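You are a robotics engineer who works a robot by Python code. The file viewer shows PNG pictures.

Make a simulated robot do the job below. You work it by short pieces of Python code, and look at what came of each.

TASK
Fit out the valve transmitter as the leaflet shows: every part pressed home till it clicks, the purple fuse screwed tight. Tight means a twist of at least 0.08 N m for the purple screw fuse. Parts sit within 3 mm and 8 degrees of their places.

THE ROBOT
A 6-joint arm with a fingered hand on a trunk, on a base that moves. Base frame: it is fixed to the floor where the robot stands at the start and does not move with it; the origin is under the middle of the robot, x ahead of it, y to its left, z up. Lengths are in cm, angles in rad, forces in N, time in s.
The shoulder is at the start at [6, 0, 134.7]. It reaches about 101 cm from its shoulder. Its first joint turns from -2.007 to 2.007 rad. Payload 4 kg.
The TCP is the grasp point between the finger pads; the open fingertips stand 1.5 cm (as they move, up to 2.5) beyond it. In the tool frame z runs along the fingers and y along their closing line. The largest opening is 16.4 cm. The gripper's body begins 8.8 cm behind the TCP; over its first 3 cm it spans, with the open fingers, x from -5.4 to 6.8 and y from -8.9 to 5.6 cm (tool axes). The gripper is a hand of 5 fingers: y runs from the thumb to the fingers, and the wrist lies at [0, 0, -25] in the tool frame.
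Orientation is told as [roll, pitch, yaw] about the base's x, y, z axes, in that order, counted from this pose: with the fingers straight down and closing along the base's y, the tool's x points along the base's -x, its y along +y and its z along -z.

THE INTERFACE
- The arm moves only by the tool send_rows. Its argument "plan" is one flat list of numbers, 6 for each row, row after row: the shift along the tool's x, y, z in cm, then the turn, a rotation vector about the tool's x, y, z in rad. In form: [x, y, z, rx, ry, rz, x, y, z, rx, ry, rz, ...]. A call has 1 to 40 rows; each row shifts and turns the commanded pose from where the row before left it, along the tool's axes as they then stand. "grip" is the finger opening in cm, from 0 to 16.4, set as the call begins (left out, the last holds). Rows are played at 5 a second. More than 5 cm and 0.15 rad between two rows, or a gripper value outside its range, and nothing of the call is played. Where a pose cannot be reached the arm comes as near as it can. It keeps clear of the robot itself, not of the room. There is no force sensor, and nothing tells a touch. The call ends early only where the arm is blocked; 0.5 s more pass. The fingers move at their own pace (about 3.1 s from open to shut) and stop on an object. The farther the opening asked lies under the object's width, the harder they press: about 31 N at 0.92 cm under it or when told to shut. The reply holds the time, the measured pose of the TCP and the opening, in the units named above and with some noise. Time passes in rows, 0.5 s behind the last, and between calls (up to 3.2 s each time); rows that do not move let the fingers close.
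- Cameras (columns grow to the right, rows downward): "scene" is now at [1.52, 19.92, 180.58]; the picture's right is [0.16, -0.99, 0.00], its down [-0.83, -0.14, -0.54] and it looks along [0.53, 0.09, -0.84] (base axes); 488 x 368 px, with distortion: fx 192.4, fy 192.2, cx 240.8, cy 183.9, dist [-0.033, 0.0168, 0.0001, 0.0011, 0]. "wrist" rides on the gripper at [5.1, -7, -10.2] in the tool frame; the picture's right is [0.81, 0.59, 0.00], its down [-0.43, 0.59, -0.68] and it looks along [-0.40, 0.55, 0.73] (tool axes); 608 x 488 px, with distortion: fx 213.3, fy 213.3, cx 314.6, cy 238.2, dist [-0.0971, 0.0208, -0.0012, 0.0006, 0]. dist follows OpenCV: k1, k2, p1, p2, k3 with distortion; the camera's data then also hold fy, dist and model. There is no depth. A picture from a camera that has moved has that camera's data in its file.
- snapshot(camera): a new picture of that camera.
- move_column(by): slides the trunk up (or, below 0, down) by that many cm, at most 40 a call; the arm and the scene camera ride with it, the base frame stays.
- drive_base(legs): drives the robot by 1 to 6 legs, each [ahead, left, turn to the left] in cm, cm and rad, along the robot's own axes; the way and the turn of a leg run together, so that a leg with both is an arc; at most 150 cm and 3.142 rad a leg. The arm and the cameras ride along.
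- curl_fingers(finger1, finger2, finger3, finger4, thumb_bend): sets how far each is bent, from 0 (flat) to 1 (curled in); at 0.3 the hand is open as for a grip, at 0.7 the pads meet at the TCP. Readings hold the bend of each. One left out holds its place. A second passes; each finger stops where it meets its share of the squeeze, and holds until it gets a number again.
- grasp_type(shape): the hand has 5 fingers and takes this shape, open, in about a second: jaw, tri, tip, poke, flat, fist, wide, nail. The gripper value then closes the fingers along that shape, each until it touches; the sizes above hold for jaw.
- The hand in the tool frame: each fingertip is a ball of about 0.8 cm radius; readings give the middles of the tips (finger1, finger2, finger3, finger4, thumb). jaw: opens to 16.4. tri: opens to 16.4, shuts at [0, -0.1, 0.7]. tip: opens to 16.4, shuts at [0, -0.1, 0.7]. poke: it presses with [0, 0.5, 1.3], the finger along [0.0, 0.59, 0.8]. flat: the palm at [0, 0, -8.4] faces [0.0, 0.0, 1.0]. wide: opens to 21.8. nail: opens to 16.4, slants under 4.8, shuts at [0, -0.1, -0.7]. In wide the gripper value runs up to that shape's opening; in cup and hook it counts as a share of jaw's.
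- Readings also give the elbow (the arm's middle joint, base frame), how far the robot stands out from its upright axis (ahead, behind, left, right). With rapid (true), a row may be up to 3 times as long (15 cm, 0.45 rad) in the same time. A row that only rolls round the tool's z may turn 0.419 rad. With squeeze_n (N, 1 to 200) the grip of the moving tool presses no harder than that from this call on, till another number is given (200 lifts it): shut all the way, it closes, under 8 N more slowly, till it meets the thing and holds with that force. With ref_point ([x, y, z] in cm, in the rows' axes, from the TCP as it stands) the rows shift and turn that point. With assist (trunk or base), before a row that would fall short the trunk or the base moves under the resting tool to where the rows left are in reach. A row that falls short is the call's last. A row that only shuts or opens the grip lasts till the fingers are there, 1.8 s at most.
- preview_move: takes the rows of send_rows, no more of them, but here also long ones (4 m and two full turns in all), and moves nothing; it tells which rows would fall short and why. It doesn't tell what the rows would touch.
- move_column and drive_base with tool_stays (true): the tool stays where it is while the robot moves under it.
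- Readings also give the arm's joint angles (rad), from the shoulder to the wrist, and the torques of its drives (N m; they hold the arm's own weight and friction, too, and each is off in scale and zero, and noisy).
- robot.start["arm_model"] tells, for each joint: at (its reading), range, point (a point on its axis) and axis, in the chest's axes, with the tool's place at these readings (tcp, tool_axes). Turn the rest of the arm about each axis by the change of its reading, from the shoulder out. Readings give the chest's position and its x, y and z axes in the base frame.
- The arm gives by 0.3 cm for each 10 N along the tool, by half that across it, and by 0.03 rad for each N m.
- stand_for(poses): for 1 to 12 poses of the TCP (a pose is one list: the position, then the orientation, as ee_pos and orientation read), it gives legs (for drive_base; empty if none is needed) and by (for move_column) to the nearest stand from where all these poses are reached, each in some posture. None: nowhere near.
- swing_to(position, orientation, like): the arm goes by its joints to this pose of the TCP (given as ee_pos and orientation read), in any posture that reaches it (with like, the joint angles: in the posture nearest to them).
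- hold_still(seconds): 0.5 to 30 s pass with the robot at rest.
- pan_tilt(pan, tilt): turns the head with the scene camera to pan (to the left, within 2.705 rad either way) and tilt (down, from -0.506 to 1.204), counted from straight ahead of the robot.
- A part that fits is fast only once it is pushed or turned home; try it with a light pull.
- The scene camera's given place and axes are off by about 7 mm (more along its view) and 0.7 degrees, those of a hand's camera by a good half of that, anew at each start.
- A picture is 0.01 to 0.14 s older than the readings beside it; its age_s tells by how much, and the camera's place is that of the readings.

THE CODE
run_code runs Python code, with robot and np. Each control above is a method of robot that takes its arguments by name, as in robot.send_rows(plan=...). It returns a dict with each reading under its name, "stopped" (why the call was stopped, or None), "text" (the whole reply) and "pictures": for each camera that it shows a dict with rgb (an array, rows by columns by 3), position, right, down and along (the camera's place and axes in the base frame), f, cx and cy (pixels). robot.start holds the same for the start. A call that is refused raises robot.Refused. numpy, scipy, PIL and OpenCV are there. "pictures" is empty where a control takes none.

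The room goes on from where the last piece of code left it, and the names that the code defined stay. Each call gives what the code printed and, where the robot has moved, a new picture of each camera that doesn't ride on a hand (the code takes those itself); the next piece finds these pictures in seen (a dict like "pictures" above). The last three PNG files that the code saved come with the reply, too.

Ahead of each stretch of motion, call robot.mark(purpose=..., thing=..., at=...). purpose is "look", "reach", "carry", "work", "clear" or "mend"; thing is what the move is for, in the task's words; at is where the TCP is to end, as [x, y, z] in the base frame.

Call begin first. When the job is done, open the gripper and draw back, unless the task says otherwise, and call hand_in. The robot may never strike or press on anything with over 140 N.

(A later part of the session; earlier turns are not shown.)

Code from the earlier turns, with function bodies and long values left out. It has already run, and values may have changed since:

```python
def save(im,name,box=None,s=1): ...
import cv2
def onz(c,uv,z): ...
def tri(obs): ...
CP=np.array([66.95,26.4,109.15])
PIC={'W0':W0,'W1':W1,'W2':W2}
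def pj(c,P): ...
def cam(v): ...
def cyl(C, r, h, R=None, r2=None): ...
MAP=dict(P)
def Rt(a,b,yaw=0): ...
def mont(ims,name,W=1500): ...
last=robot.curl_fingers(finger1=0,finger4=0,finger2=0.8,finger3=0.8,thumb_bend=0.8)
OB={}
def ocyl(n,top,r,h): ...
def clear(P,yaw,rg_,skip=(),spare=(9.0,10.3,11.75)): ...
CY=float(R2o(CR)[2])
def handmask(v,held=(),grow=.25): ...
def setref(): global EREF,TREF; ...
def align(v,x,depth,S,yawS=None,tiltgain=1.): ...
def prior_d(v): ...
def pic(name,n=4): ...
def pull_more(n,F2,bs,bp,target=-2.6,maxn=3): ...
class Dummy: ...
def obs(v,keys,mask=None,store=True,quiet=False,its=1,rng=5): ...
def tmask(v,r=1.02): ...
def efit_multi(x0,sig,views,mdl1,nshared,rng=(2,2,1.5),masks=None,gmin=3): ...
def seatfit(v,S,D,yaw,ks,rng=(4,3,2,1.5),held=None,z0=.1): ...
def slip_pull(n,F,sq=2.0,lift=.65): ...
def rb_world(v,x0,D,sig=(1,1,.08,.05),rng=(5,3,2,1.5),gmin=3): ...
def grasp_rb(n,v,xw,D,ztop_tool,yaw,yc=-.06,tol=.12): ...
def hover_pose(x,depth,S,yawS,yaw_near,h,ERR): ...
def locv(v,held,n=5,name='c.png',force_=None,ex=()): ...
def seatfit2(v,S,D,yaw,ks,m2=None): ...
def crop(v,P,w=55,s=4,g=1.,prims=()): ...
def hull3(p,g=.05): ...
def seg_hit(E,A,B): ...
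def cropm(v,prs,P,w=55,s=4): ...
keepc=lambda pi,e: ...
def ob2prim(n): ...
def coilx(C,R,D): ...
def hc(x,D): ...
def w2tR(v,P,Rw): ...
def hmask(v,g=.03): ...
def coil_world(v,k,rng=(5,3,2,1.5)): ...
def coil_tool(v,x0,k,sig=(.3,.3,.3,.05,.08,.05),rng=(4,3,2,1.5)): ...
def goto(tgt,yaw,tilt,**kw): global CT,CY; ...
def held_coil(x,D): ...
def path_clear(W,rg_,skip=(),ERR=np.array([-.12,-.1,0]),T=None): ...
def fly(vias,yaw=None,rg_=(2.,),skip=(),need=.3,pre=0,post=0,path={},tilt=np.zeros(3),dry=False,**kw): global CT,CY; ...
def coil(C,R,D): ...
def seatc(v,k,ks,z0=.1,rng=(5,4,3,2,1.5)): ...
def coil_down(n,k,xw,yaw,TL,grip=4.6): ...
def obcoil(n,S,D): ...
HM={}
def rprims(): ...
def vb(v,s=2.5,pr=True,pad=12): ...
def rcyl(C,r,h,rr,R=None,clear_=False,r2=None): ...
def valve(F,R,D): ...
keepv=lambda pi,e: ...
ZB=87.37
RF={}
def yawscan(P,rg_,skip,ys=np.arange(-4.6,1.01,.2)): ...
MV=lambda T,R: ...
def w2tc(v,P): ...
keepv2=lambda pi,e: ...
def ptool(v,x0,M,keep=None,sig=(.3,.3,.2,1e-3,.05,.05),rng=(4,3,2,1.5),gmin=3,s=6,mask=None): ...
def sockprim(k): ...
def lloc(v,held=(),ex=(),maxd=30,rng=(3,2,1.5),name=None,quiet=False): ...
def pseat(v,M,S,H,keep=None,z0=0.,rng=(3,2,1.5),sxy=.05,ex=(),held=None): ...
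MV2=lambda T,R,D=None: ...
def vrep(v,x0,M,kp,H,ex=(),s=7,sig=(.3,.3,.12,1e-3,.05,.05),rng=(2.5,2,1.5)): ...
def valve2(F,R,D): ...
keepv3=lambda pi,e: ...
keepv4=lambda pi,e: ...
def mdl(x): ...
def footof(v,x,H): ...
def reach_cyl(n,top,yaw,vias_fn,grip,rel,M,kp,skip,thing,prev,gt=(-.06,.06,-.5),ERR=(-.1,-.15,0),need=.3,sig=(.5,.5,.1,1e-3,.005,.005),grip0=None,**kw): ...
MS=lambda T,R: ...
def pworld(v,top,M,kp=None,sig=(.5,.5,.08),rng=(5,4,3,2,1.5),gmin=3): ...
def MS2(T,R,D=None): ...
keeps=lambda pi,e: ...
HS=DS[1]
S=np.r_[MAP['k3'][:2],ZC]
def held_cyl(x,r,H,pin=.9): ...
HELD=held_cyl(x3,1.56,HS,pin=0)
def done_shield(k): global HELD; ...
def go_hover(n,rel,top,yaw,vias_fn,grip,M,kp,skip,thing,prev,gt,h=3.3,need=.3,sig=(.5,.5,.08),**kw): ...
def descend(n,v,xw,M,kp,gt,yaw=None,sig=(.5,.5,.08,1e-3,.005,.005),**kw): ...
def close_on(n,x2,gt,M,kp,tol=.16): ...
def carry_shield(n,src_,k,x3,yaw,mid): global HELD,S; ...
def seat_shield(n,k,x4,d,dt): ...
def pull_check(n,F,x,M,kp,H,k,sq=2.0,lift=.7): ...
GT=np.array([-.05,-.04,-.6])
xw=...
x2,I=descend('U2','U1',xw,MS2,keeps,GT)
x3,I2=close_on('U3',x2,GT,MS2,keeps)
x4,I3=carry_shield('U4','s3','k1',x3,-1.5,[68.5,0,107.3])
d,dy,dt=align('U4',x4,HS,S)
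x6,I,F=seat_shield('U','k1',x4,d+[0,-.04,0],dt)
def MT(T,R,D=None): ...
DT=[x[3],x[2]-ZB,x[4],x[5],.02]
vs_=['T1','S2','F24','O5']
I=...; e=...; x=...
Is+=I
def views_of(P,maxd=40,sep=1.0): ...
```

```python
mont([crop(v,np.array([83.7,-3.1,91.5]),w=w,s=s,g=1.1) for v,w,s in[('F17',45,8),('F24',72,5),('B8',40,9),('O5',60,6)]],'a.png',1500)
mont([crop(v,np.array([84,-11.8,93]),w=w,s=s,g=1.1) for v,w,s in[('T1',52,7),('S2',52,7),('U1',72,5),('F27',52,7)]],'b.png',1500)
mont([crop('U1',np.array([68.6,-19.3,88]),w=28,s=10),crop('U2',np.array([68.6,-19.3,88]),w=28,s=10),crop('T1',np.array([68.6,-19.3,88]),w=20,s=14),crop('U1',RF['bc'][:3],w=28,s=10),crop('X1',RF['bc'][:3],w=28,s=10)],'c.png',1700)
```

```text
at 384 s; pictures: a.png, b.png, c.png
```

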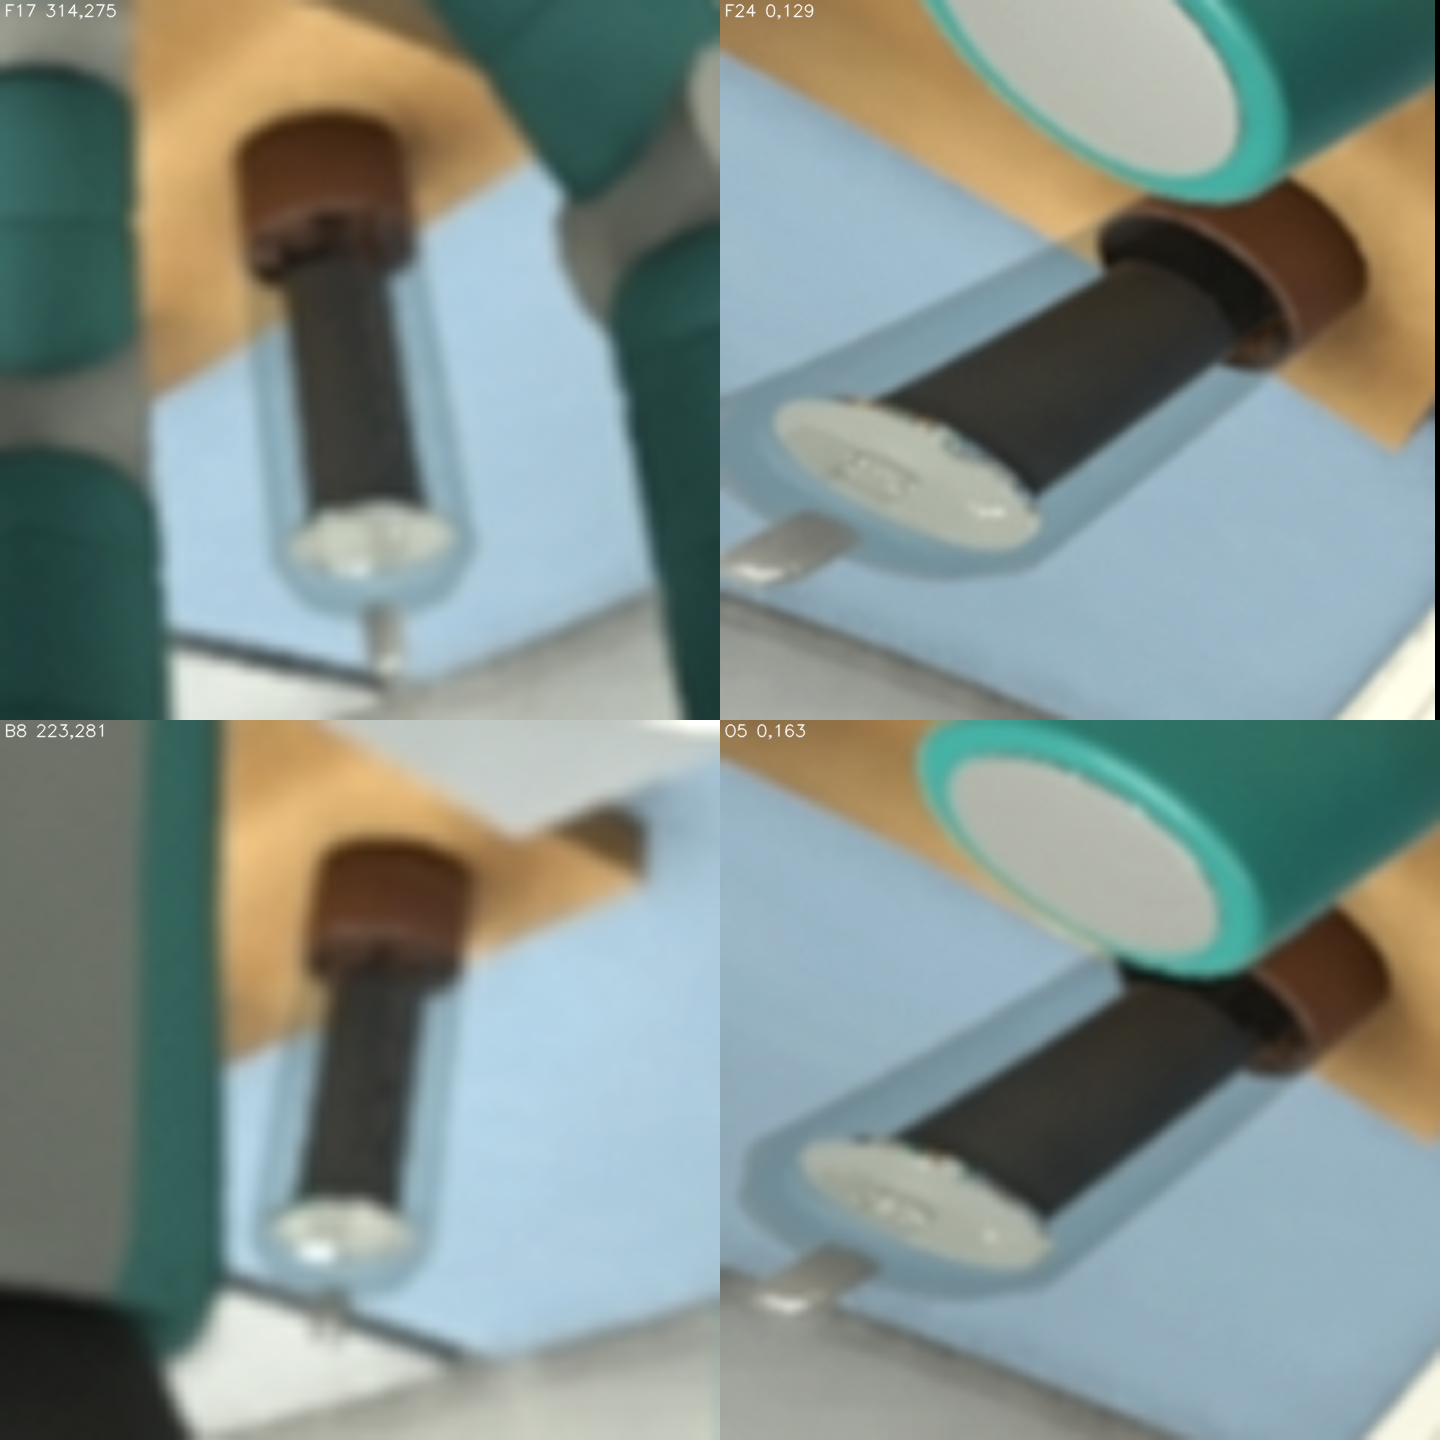

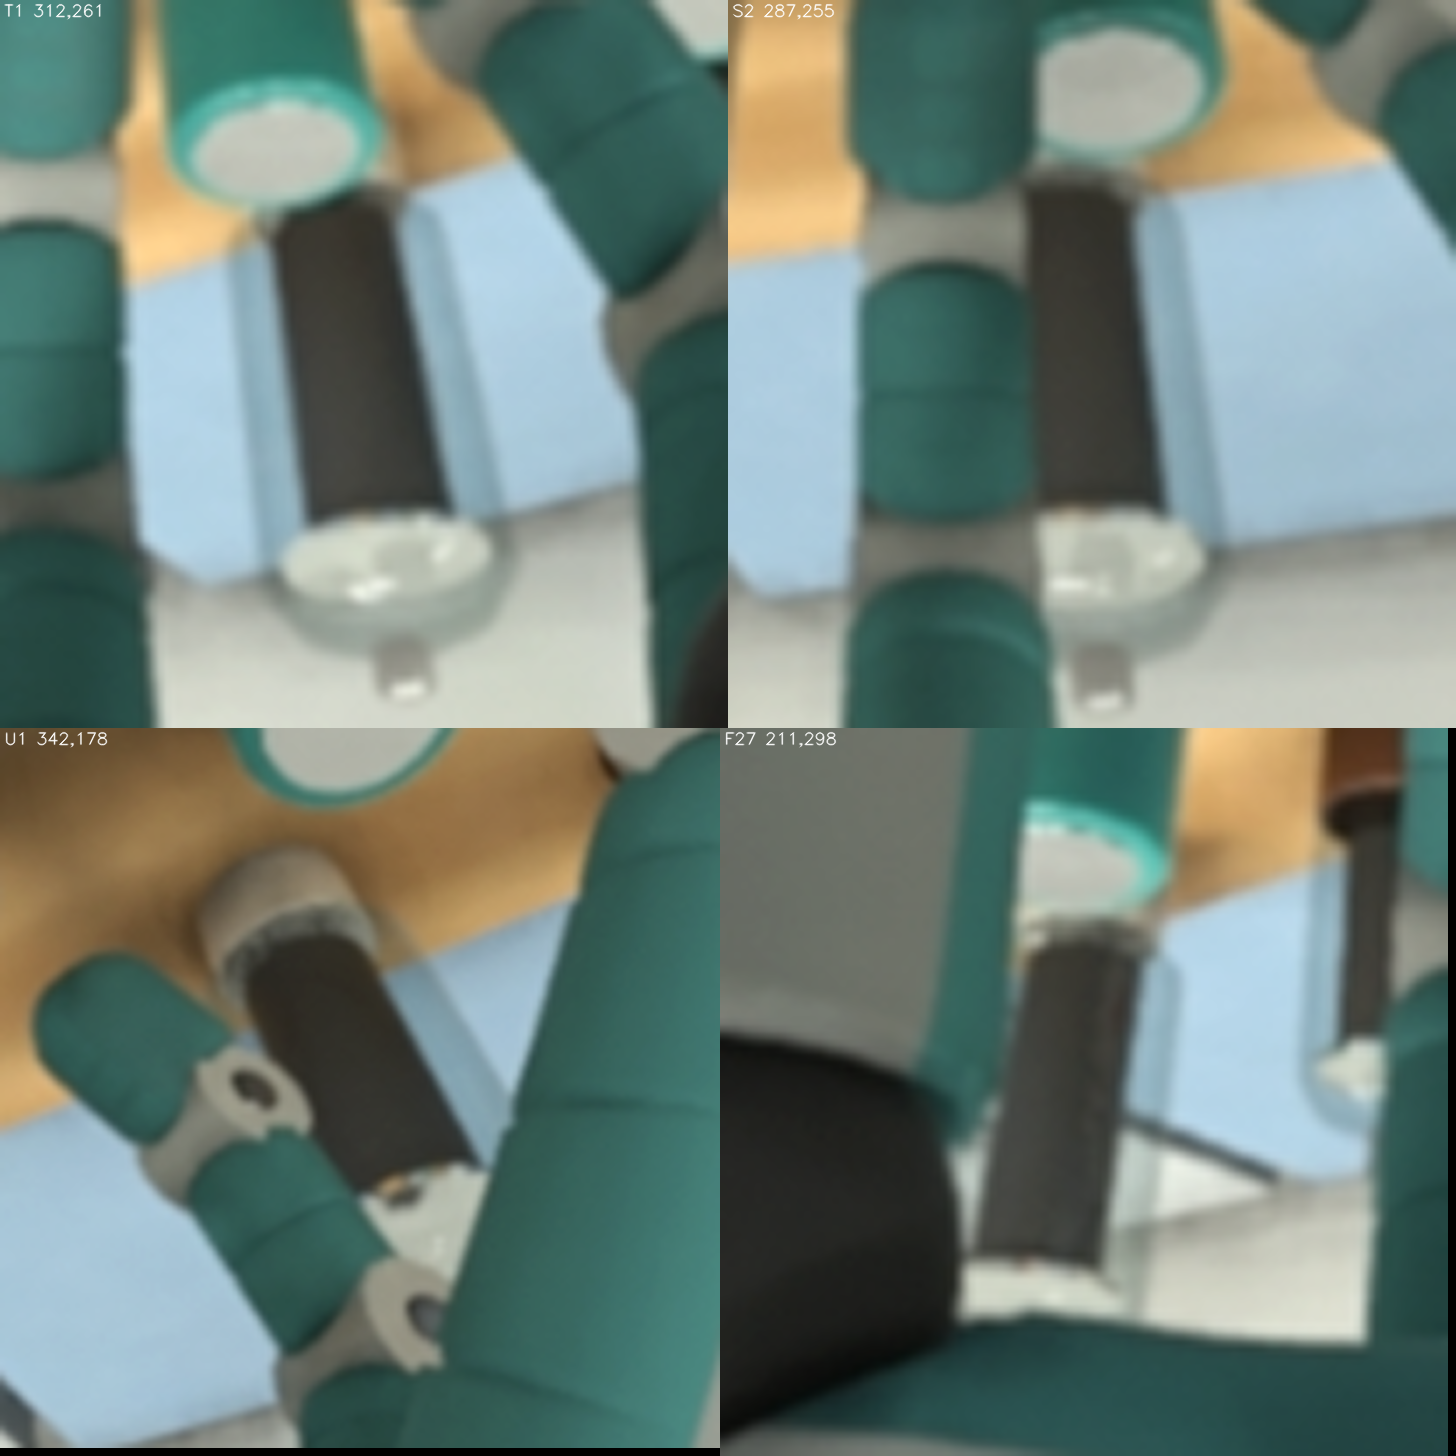

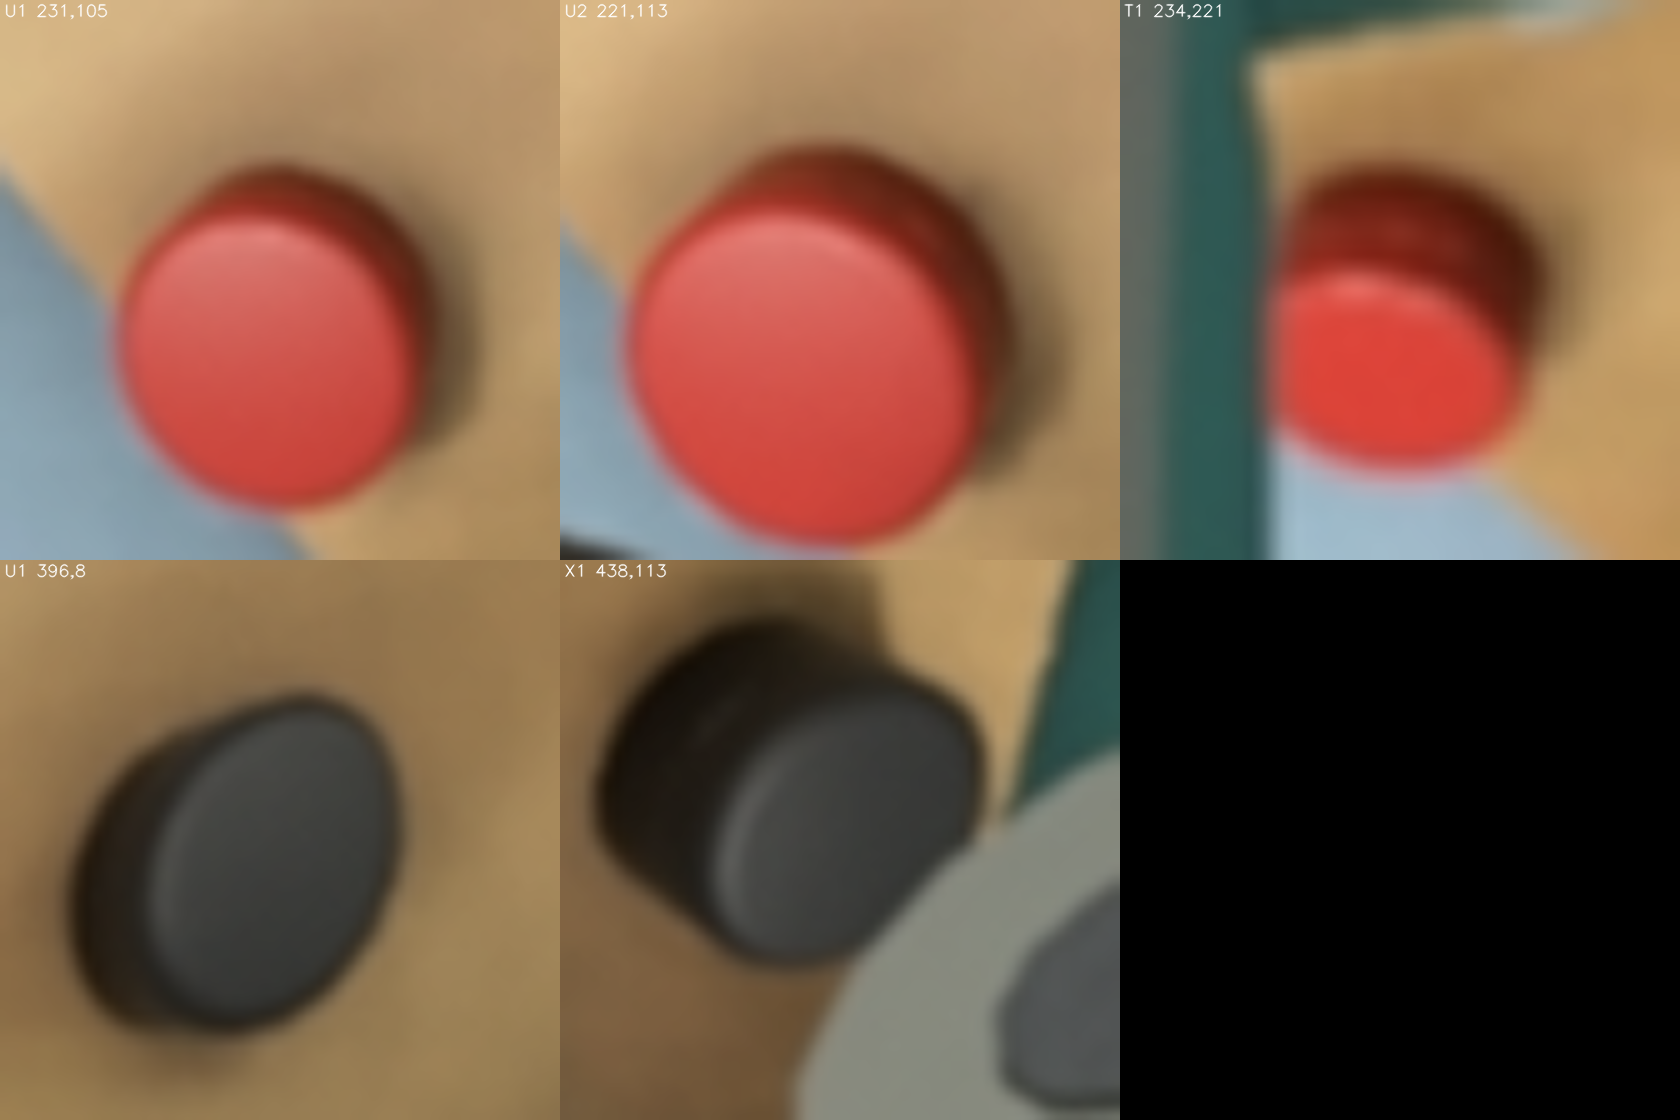

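```python
print(tri([(cam('F17'),(362.1,358.5)),(cam('F24'),(7,243.4)),(cam('B8'),(259.1,349.3)),(cam('O5'),(11.7,260))]))
print(tri([(cam('T1'),(370,359.3)),(cam('S2'),(340.6,354.7))]),onz(cam('U1'),(342+290/5,178+(975-728)/5),89.4))
def bigvalve(F,R,D):
    rb,hb,rc,rg_,hg,rgl,H,rr,rp,hp,hgl=D;F=np.array(F);z=R[:,2]
    return [cyl(F+z*hb,rb,hb,R),rcyl(F+z*(hg-.05),rc,hg-hb-.05,.01,R),rcyl(F+z*(hg+.1),rg_,.2,.1,R),rcyl(F+z*H,rgl,H-hgl,rr,R,True),rcyl(F+z*(H+hp),rp,hp,.04,R)]
keepb=lambda pi,e: not((pi==1 and e[0]==e[2]) or (pi in(3,4) and e[0]==e[2]=='b'))
def mask_ob(v,names):
    m=hmask(v).astype(np.uint8);c=cam(v)
    for n in names:
        p=cyl(RF[n][:3],RF[n][3]+.1,RF[n][2]-ZB);V=np.r_[p[1],p[2]]
        if (((V-c['position'])@c['along'])/np.linalg.norm(V-c['position'],axis=1)).min()>.3: cv2.fillConvexPoly(m,cv2.convexHull(pj(c,V).round().astype(np.int32)),0)
    return m.astype(float)
vs_=['F17','F24','B8','O5','P5','F27'];x0=[83.7,-3.1,1.55,1.9,.85,1.2,6.7,1.55,7.6,.6,.3,1.0,1.6]
x,e,I=efit3(lambda x:bigvalve([x[0],x[1],ZB],np.eye(3),x[2:]),x0,[.4,.4,.2,.3,.2,.2,.4,.2,.4,.2,.1,.3,.01],[cam(v) for v in vs_],masks=[mask_ob(v,['c1','c2']) for v in vs_],rng=(5,4,3,2,1.5),keep=keepb,vs=.08,s=4,gmin=3);print(x,e);mont(I,'a.png');DB=x[2:];XB=np.r_[x[:2],ZB]
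vs_=['T1','S2','U1','U2','S1','S3','F27'];x0=[84,-11.7,1.7,2.0,1.3,1.75,9.2,2.25,10.3,.8,.45,1.0,2.0]
x,e,I=efit3(lambda x:bigvalve([x[0],x[1],ZB],np.eye(3),x[2:]),x0,[.4,.4,.2,.3,.2,.2,.4,.2,.4,.2,.1,.3,.01],[cam(v) for v in vs_],masks=[mask_ob(v,['c1','c2']) for v in vs_],rng=(5,4,3,2,1.5),keep=keepb,vs=.08,s=4,gmin=3);print(x,e);mont(I,'b.png');DW=x[2:];XW=np.r_[x[:2],ZB]
Is=[]
for k,vs_,x0 in[('rc',['U1','U2','T1','F11','F12'],[68.6,-19.3,89.1,1.25]),('bc',['U1','X1','S1','T1','F11','W11'],RF['bc'])]:
    x,e,I=efit3(lambda x:[rcyl(x[:3],x[3],x[2]-ZB,.12)],x0,[.4,.4,.3,.15],[cam(v) for v in vs_],masks=[hmask(v) for v in vs_],rng=(5,4,3,2,1.5),vs=.08,s=5,gmin=3);print(k,x,e);RF[k]=x;Is+=I
mont(Is,'c.png')
```

```text
(array([83.349, -2.792, 96.237]), [array([ 1.3, -2.1]), array([0.6, 0.8]), array([-1.3,  0.5]), array([-3.4,  0.6])])
(array([ 84.122, -12.048,  98.938]), [array([-0.1, -0.3]), array([0. , 0.3])]) [ 84.006 -12.143  89.4  ]
[83.553 -2.965  1.515  2.067  0.914  1.239  6.956  1.571  7.786  0.711  0.287  0.836  1.6  ] (0.13, 1043)
[ 83.57  -11.971   1.68    2.361   1.32    1.84    9.483   2.268  10.661   0.829   0.486   0.819   2.   ] (0.1, 797)
rc [ 68.867 -19.588  88.945   1.266] (0.09, 132)
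bc [69.343 -5.698 88.886  0.875] (0.11, 227)
at 384 s; pictures: a.png, b.png, c.png
```

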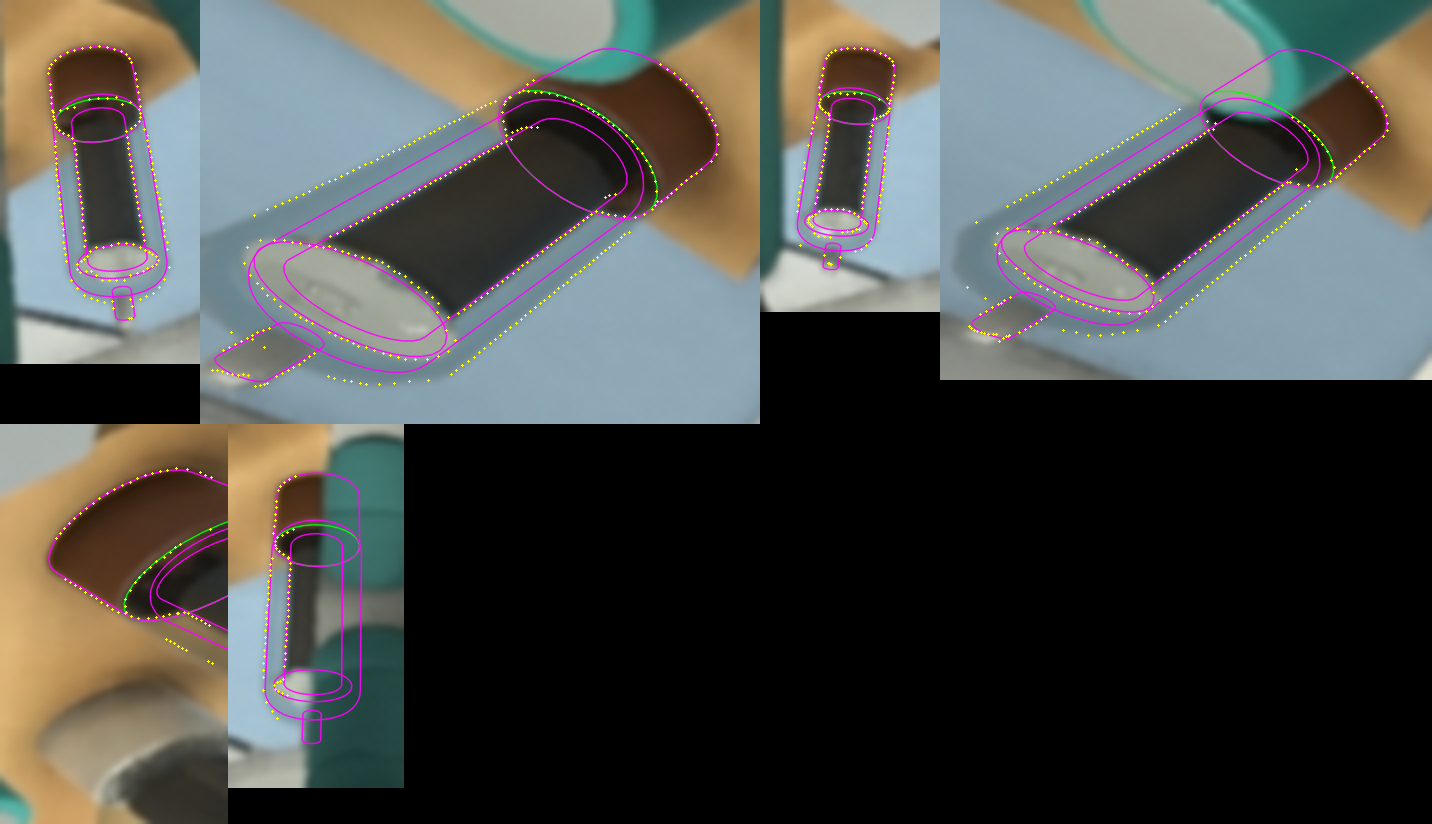

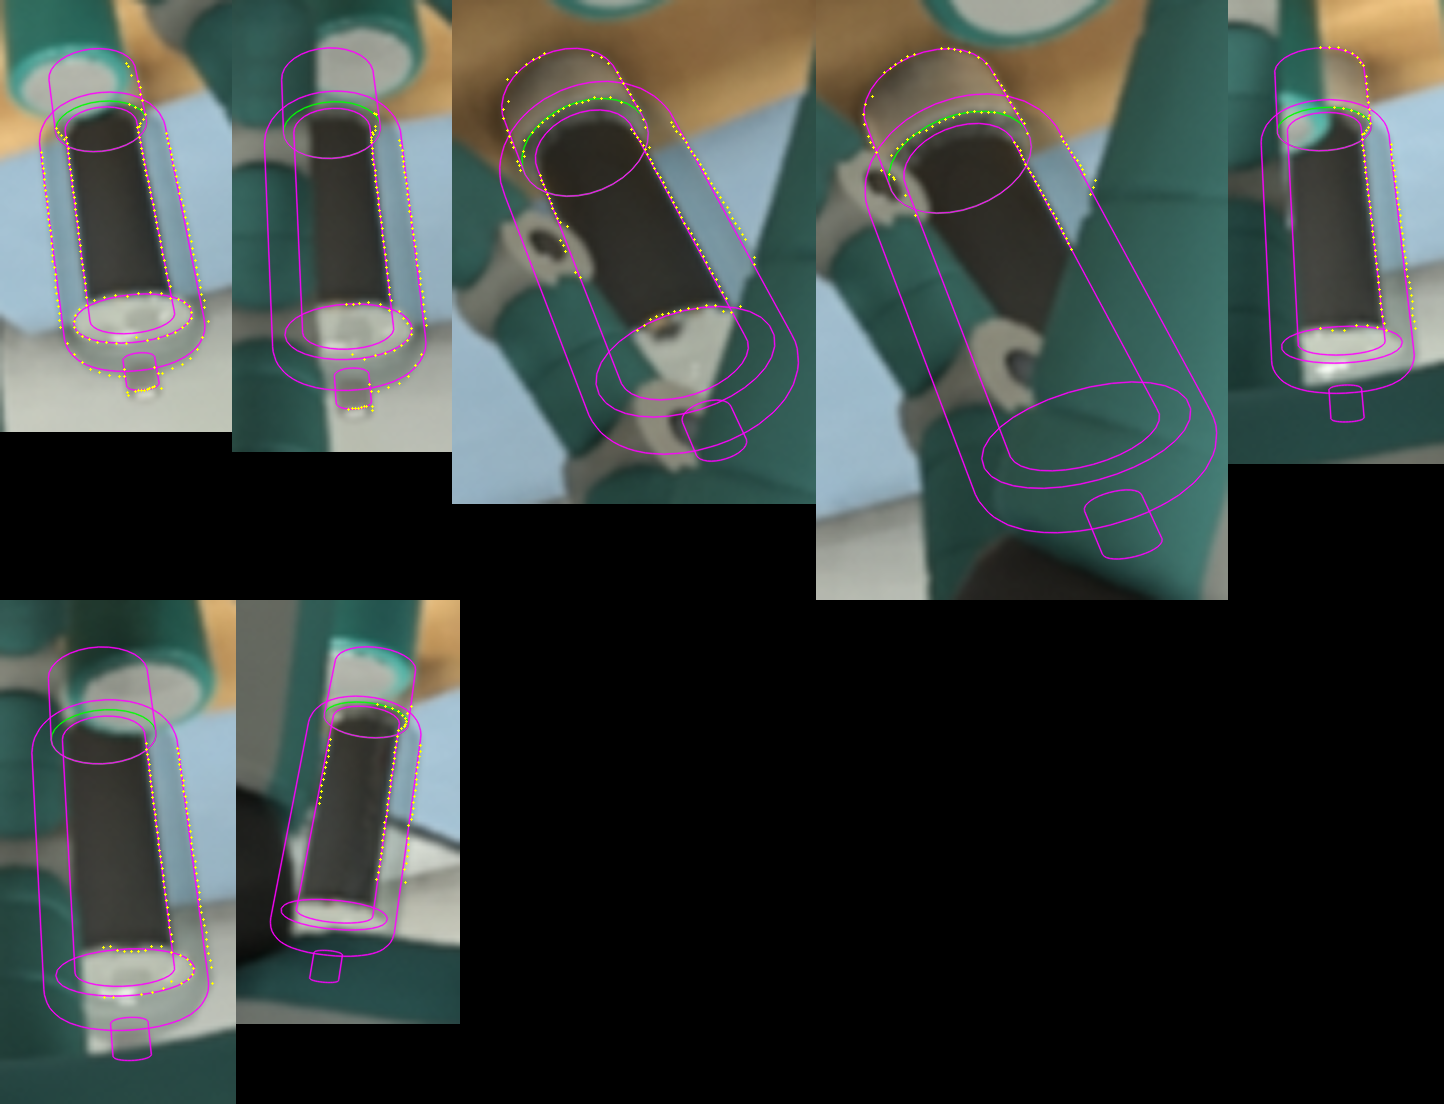

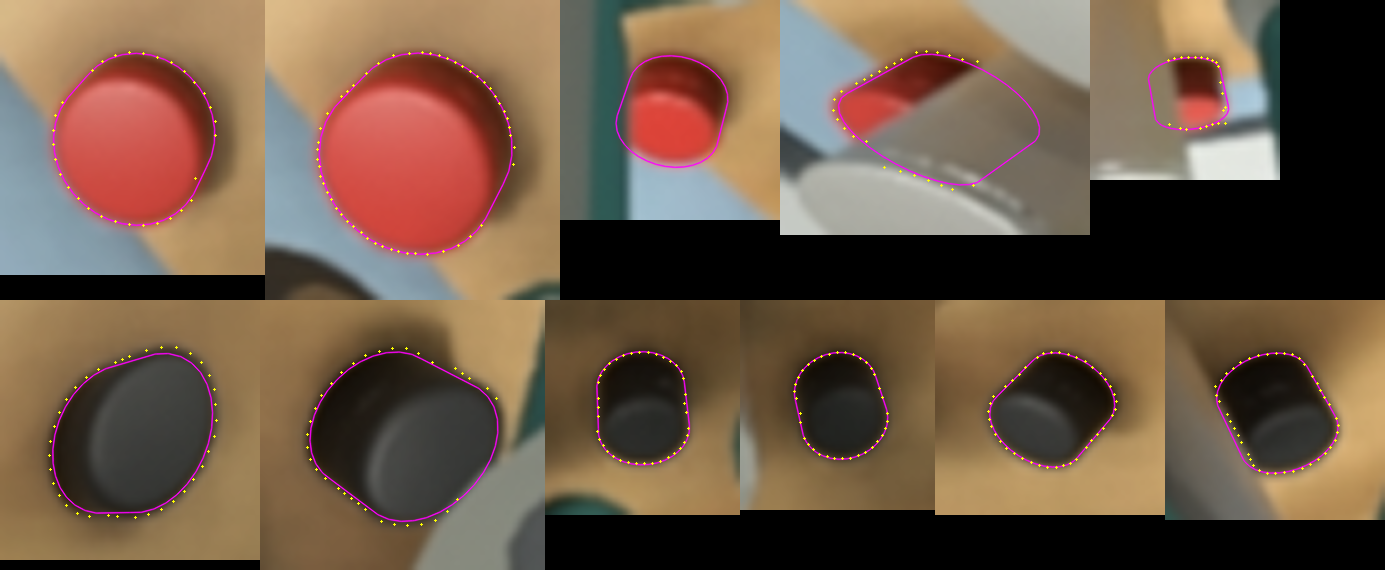

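```python
DB[9]=1.0;DW[9]=.95;HT=DT[1]=6.28;RF['c1'][2]=RF['c2'][2]=ZB+HT
ocyl('bv',XB+[0,0,7.85],1.6,7.85);ocyl('bvp',XB+[0,0,8.9],.35,1.1);ocyl('wv',XW+[0,0,10.7],2.3,10.7);ocyl('wvp',XW+[0,0,11.7],.55,1.1);ocyl('rc',RF['rc'][:3],1.28,1.6);ocyl('bc',RF['bc'][:3],.88,1.55)
for k in('c1','c2'): ocyl(k,RF[k][:3],1.66,HT)
print(OB['leaflet'])
OB1=dict(OB);ys=np.arange(-2.6,-.5,.1)
for order in((('c1','t2'),('c2','t1')),(('c2','t2'),('c1','t1'))):
    for k,sk in order:
        P=RF[k][:3]-[0,0,.7];print(k,yawscan(P,(2.45,3.1),[k,'rboard'],ys))
        P=MAP[sk]+[0,0,HT-.95];print(sk,yawscan(P,(2.45,3.0),[],ys))
        del OB[k];ocyl('p_'+sk,MAP[sk]+[0,0,HT],1.66,HT)
    OB2=dict(OB);OB.clear();OB.update(OB1);print()
OB.clear();OB.update(OB2)
for k,sk,X,D in(('bv','brown',XB,DB),('wv','white',XW,DW)):
    P=X+[0,0,D[6]-D[7]-.2];print(k,yawscan(P,(D[5]+.8,D[5]+1.4),[k,k+'p','rboard'],ys))
    P=MAP[sk]+[0,0,D[6]-D[7]-.5];print(sk,yawscan(P,(D[5]+.8,D[5]+1.3),[],ys));del OB[k],OB[k+'p'];ocyl('p_'+sk,MAP[sk]+[0,0,D[6]],D[5],D[6])
OB.clear();OB.update(OB1)
```

```text
('box', array([96., 24., 98.]), array([ 8.5, 22. , 14. ]), 0)
c1 -2.6:0.3 -2.5:0.3 -2.4:0.1 -2.3:-0.2 -2.2:-0.2 -2.1:-0.2 -2.0:-0.2 -1.9:-0.2 -1.8:-0.2 -1.7:-0.2 -1.6:-0.2 -1.5:-0.2 -1.4:-0.3 -1.3:-0.5 -1.2:-0.5 -1.1:-0.2 -1.0:0.3 -0.9:0.5 -0.8:0.0 -0.7:-1.1 -0.6:-2.3
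t2 -2.6:0.2 -2.5:0.3 -2.4:0.2 -2.3:-0.3 -2.2:-0.7 -2.1:-0.7 -2.0:-0.7 -1.9:-0.7 -1.8:-0.7 -1.7:-0.7 -1.6:-0.2 -1.5:0.6 -1.4:0.3 -1.3:0.1 -1.2:0.1 -1.1:0.1 -1.0:0.1 -0.9:0.1 -0.8:0.1 -0.7:0.0 -0.6:0.4
c2 -2.6:-1.1 -2.5:-0.6 -2.4:-0.6 -2.3:-0.5 -2.2:-0.2 -2.1:0.1 -2.0:0.6 -1.9:1.1 -1.8:1.5 -1.7:1.0 -1.6:0.5 -1.5:0.1 -1.4:-0.3 -1.3:-0.5 -1.2:-0.7 -1.1:-0.6 -1.0:-0.4 -0.9:-0.1 -0.8:0.3 -0.7:0.8 -0.6:1.3
t1 -2.6:0.6 -2.5:1.3 -2.4:0.8 -2.3:0.2 -2.2:0.0 -2.1:0.0 -2.0:0.2 -1.9:0.2 -1.8:0.4 -1.7:0.6 -1.6:1.1 -1.5:0.9 -1.4:0.5 -1.3:0.7 -1.2:0.7 -1.1:0.3 -1.0:0.0 -0.9:-0.2 -0.8:-0.4 -0.7:-0.5 -0.6:-0.5

c2 -2.6:-1.1 -2.5:-0.6 -2.4:-0.6 -2.3:-0.5 -2.2:-0.2 -2.1:0.1 -2.0:-0.4 -1.9:-0.5 -1.8:-0.4 -1.7:-0.1 -1.6:0.5 -1.5:0.1 -1.4:-0.3 -1.3:-0.5 -1.2:-0.7 -1.1:-0.6 -1.0:-0.4 -0.9:-0.1 -0.8:0.3 -0.7:0.3 -0.6:0.3
t2 -2.6:0.2 -2.5:0.3 -2.4:0.2 -2.3:-0.3 -2.2:-0.7 -2.1:-0.7 -2.0:-0.7 -1.9:-0.7 -1.8:-0.7 -1.7:-0.7 -1.6:-0.2 -1.5:0.6 -1.4:0.3 -1.3:0.1 -1.2:0.1 -1.1:0.1 -1.0:0.1 -0.9:0.1 -0.8:0.1 -0.7:0.0 -0.6:0.4
c1 -2.6:1.3 -2.5:0.9 -2.4:0.1 -2.3:-0.2 -2.2:-0.2 -2.1:-0.2 -2.0:-0.2 -1.9:-0.2 -1.8:-0.2 -1.7:-0.2 -1.6:-0.2 -1.5:-0.2 -1.4:-0.1 -1.3:0.2 -1.2:0.6 -1.1:0.6 -1.0:0.5 -0.9:0.5 -0.8:0.0 -0.7:-1.1 -0.6:-2.3
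t1 -2.6:0.6 -2.5:1.3 -2.4:0.8 -2.3:0.2 -2.2:0.0 -2.1:0.0 -2.0:0.2 -1.9:0.2 -1.8:0.4 -1.7:0.6 -1.6:1.1 -1.5:0.9 -1.4:0.5 -1.3:0.7 -1.2:0.7 -1.1:0.3 -1.0:0.0 -0.9:-0.2 -0.8:-0.4 -0.7:-0.5 -0.6:-0.5

bv -2.6:-4.7 -2.5:-3.8 -2.4:-2.8 -2.3:-1.7 -2.2:-0.6 -2.1:0.5 -2.0:1.1 -1.9:1.1 -1.8:1.1 -1.7:0.5 -1.6:-0.4 -1.5:-1.2 -1.4:-2.0 -1.3:-2.9 -1.2:-2.8 -1.1:-1.9 -1.0:-1.1 -0.9:-0.3 -0.8:0.5 -0.7:1.1 -0.6:1.1
brown -2.6:1.7 -2.5:1.6 -2.4:1.6 -2.3:0.9 -2.2:0.1 -2.1:-0.5 -2.0:-0.9 -1.9:-1.0 -1.8:-0.6 -1.7:-0.0 -1.6:0.7 -1.5:1.4 -1.4:1.5 -1.3:1.4 -1.2:1.4 -1.1:1.5 -1.0:1.8 -0.9:1.4 -0.8:1.3 -0.7:1.6 -0.6:1.1
wv -2.6:2.6 -2.5:3.3 -2.4:2.8 -2.3:2.3 -2.2:1.9 -2.1:1.9 -2.0:2.5 -1.9:3.4 -1.8:4.5 -1.7:5.6 -1.6:6.8 -1.5:8.0 -1.4:8.4 -1.3:8.3 -1.2:8.1 -1.1:7.8 -1.0:7.7 -0.9:7.7 -0.8:7.7 -0.7:7.8 -0.6:8.1
white -2.6:2.6 -2.5:2.8 -2.4:1.9 -2.3:1.1 -2.2:0.4 -2.1:0.1 -2.0:0.1 -1.9:0.1 -1.8:0.1 -1.7:0.3 -1.6:0.9 -1.5:1.7 -1.4:2.6 -1.3:3.4 -1.2:3.6 -1.1:3.4 -1.0:3.2 -0.9:3.0 -0.8:2.9 -0.7:2.9 -0.6:2.9
at 384 s; pictures: none, as the robot has not moved
```

```python
def ys2(P,rg_,skip,ys,spare): return ' '.join('%.2f:%.1f(%s)'%(y,*clear(np.array(P),y,rg_,skip,spare=spare)) for y in ys)
ys=np.arange(-1.9,-1.3,.05)
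for k,sk in(('c2','t2'),('c1','t1')):
    P=RF[k][:3]-[0,0,.5];print(k,ys2(P,(2.45,3.05),[k,'rboard'],ys,(10.2,11.75)))
    P=MAP[sk]+[0,0,HT-.8];print(sk,ys2(P,(2.45,2.9),[],ys,(9.3,10.3,11.75)))
    del OB[k];ocyl('p_'+sk,MAP[sk]+[0,0,HT],1.66,HT)
OB.clear();OB.update(OB1)
for k in('c1',): P=RF[k][:3]-[0,0,.5];print(k,ys2(P,(2.45,3.05),[k,'rboard'],ys,(10.2,11.75)))
del OB['c1'];k='c2';P=RF[k][:3]-[0,0,.5];print(k,ys2(P,(2.45,3.05),[k,'rboard'],ys,(10.2,11.75)));OB.clear();OB.update(OB1)
```

```text
c2 -1.90:0.2(c1) -1.85:0.2(c1) -1.80:0.3(c1) -1.75:0.4(c1) -1.70:0.6(c1) -1.65:0.8(wv) -1.60:0.5(wv) -1.55:0.3(wv) -1.50:0.1(wv) -1.45:-0.1(wv) -1.40:-0.3(wv) -1.35:-0.4(wv)
t2 -1.90:-0.6(trafo) -1.85:-0.6(trafo) -1.80:-0.6(trafo) -1.75:-0.6(trafo) -1.70:-0.6(trafo) -1.65:-0.6(trafo) -1.60:-0.2(trafo) -1.55:0.2(trafo) -1.50:0.6(trafo) -1.45:0.6(p_ra) -1.40:0.4(p_ra) -1.35:0.3(p_r)
c1 -1.90:0.4(chassis) -1.85:0.4(chassis) -1.80:0.4(chassis) -1.75:0.4(chassis) -1.70:0.4(chassis) -1.65:0.4(chassis) -1.60:0.4(chassis) -1.55:0.4(chassis) -1.50:0.3(fuse) -1.45:0.1(fuse) -1.40:0.1(fuse) -1.35:0.2(fuse)
t1 -1.90:0.2(p_t2) -1.85:0.3(p_t2) -1.80:0.4(p_t2) -1.75:0.5(p_t2) -1.70:0.7(p_t2) -1.65:0.9(p_t2) -1.60:1.1(p_t2) -1.55:1.3(p_rb) -1.50:1.0(p_rb) -1.45:0.7(p_rb) -1.40:0.6(p_rb) -1.35:0.6(p_rb)
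c1 -1.90:0.4(chassis) -1.85:0.4(chassis) -1.80:0.4(chassis) -1.75:0.4(chassis) -1.70:0.4(chassis) -1.65:0.4(chassis) -1.60:0.4(chassis) -1.55:0.4(chassis) -1.50:0.3(fuse) -1.45:0.1(fuse) -1.40:0.1(fuse) -1.35:0.2(fuse)
c2 -1.90:1.1(wv) -1.85:1.3(wv) -1.80:1.5(wv) -1.75:1.2(wv) -1.70:1.0(wv) -1.65:0.8(wv) -1.60:0.5(wv) -1.55:0.3(wv) -1.50:0.1(wv) -1.45:-0.1(wv) -1.40:-0.3(wv) -1.35:-0.4(wv)
at 384 s; pictures: none, as the robot has not moved
```

```python
GT=np.array([-.03,-.04,-.5])
xw,I=go_hover('C1','U8',RF['c1'][:3],-1.66,lambda Ph:[CP+[0,0,4],[71,7,102],Ph+[-.5,1,2.8],Ph],4.5,MT,keeps,['p_k1'],'teal can','shield can',GT)
mont(I,'a.png');save(PIC['C1']['rgb'],'b.png',None,2);print(clear(xw-[0,0,.5],CY,(2.45,3.05),skip=['c1','rboard'],spare=(10.2,11.75)))
```

```text
t 385.2 cmd [63.426 22.533 98.614] err [ 0.024 -0.113 -0.014] rot err [-0.     0.001  0.001] grip 4.39 
rows 12 clearance (1.58, 'c1', 11)
t 388.6 cmd [75.634 -2.782 96.45 ] err [-0.054 -0.048 -0.01 ] rot err [0.001 0.001 0.   ] grip 4.39 
C1 world [75.542 -2.832 93.675] moved [0.031 0.126 0.025] (0.09, 128)
(0.47, 'chassis')
at 389 s; pictures: scene, a.png, b.png
```

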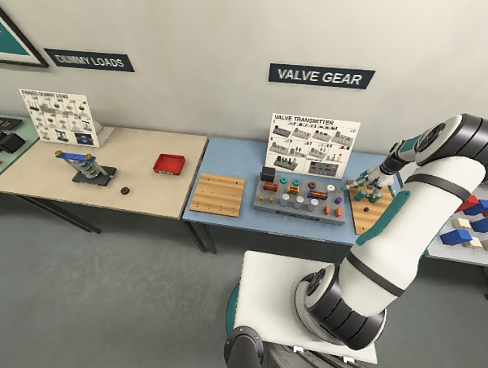

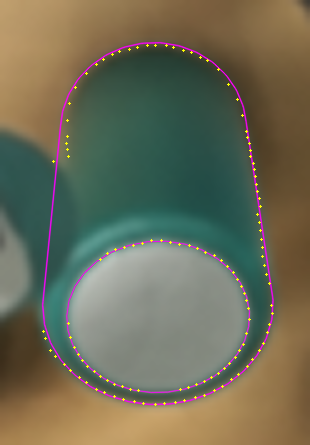

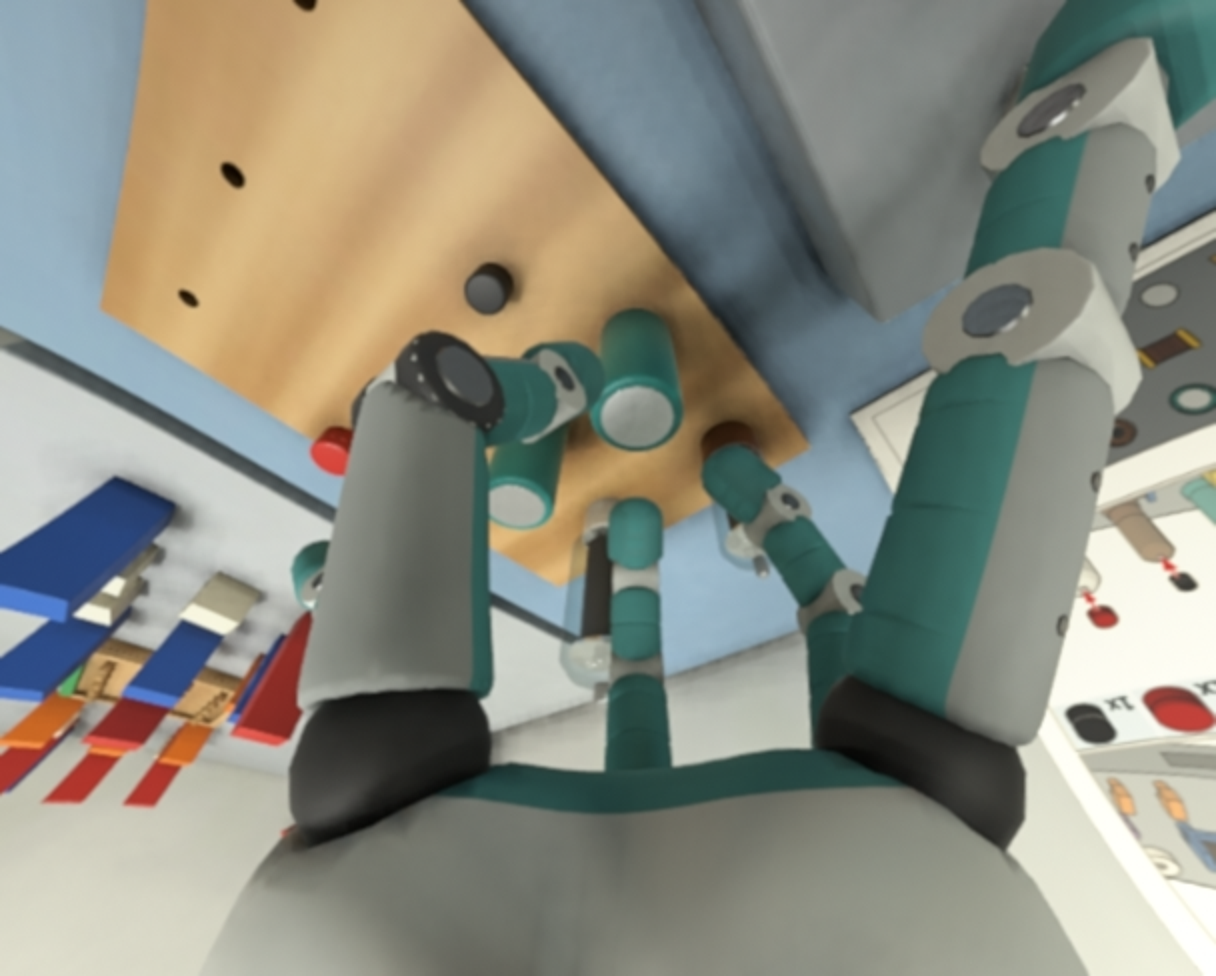

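```python
def carry_pin(n,srcs,k,x3,yaw,M,kp,r,H,thing,lift,mid,h=1.8,need=.3,ERR=(-.08,-.15,.05)):
    global S,HELD
    S=MAP[k].copy()
    for s_ in srcs: OB.pop(s_,None)
    HELD=held_cyl(x3,r,H,pin=1.2)
    tgt,yw,tl=hover_pose(x3,H,S,None,yaw,h,np.array(ERR))
    robot.mark(purpose='carry',thing=thing,at=[float(a) for a in tgt])
    fly([CP+[0,0,lift],mid,tgt+[0,-3,2.3],tgt+[0,0,1.7],tgt],yw,rg_=(r+.8,),skip=['rboard'],tilt=tl,need=need)
    pic(n);setref();x4,I=vrep(n,x3,M,kp,H,sig=(.3,.3,.06,1e-3,.04,.04),rng=(3,2,1.5),s=5);lloc(n,M(x4[:3],Rt(x4[4],x4[5])),name='c.png',maxd=34);return x4,I
x2,I=descend('C2','C1',xw,MT,keeps,GT);x3,I2=close_on('C3',x2,GT,MT,keeps);mont(I+I2,'a.png')
assert last['grip_width']>2.3 and np.abs(x3[4:]).max()<.08
x4,I3=carry_pin('C4',['c1'],'t2',x3,-1.49,MT,keeps,1.66,HT,'teal can',9.0,[76.3,15,102.8]);d,dy,dt=align('C4',x4,HT,S);mont(I+I2+I3,'a.png')
```

```text
t 389.9 cmd [75.655 -2.691 93.164] err [-0.175 -0.149 -0.044] rot err [0.001 0.001 0.   ] grip 4.39 
C2 in hand [-0.138 -0.112 -0.509  0.    -0.002 -0.   ] (0.22, 155)
t 391.6 cmd [75.655 -2.691 93.164] err [-0.165 -0.149 -0.064] rot err [0.001 0.001 0.   ] grip 3.12 
[[10.07, -3.14, -0.08], [1.23, 1.69, 0.58], [-1.41, 1.83, 0.55], [-9.72, -3.19, 0.19], [0.06, -2.13, 0.53]]
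C3 in hand [-0.148 -0.132 -0.602  0.    -0.007  0.015] (0.14, 151)
rows 15 clearance (0.51, 'held-s_t2', 14)
t 395.8 cmd [ 77.633  35.394 100.25 ] err [-0.023  0.006 -0.14 ] rot err [-0.006  0.003 -0.004] grip 3.09 
C4 in hand [-0.173 -0.119 -0.61   0.     0.002  0.022] (0.12, 147)
    up [ 0.011 -0.008  1.   ] top [0.038 0.185 7.951] foot [-0.032  0.232  1.672] hand z 100.16
lloc C4 [ 0.001  0.002  0.001  0.006  0.027 -0.022] (0.28, 622)
to go [-0.036 -0.2   -1.665] dyaw 0 dtilt [-0.005 -0.012  0.   ]
at 396 s; pictures: scene, c.png, a.png
```

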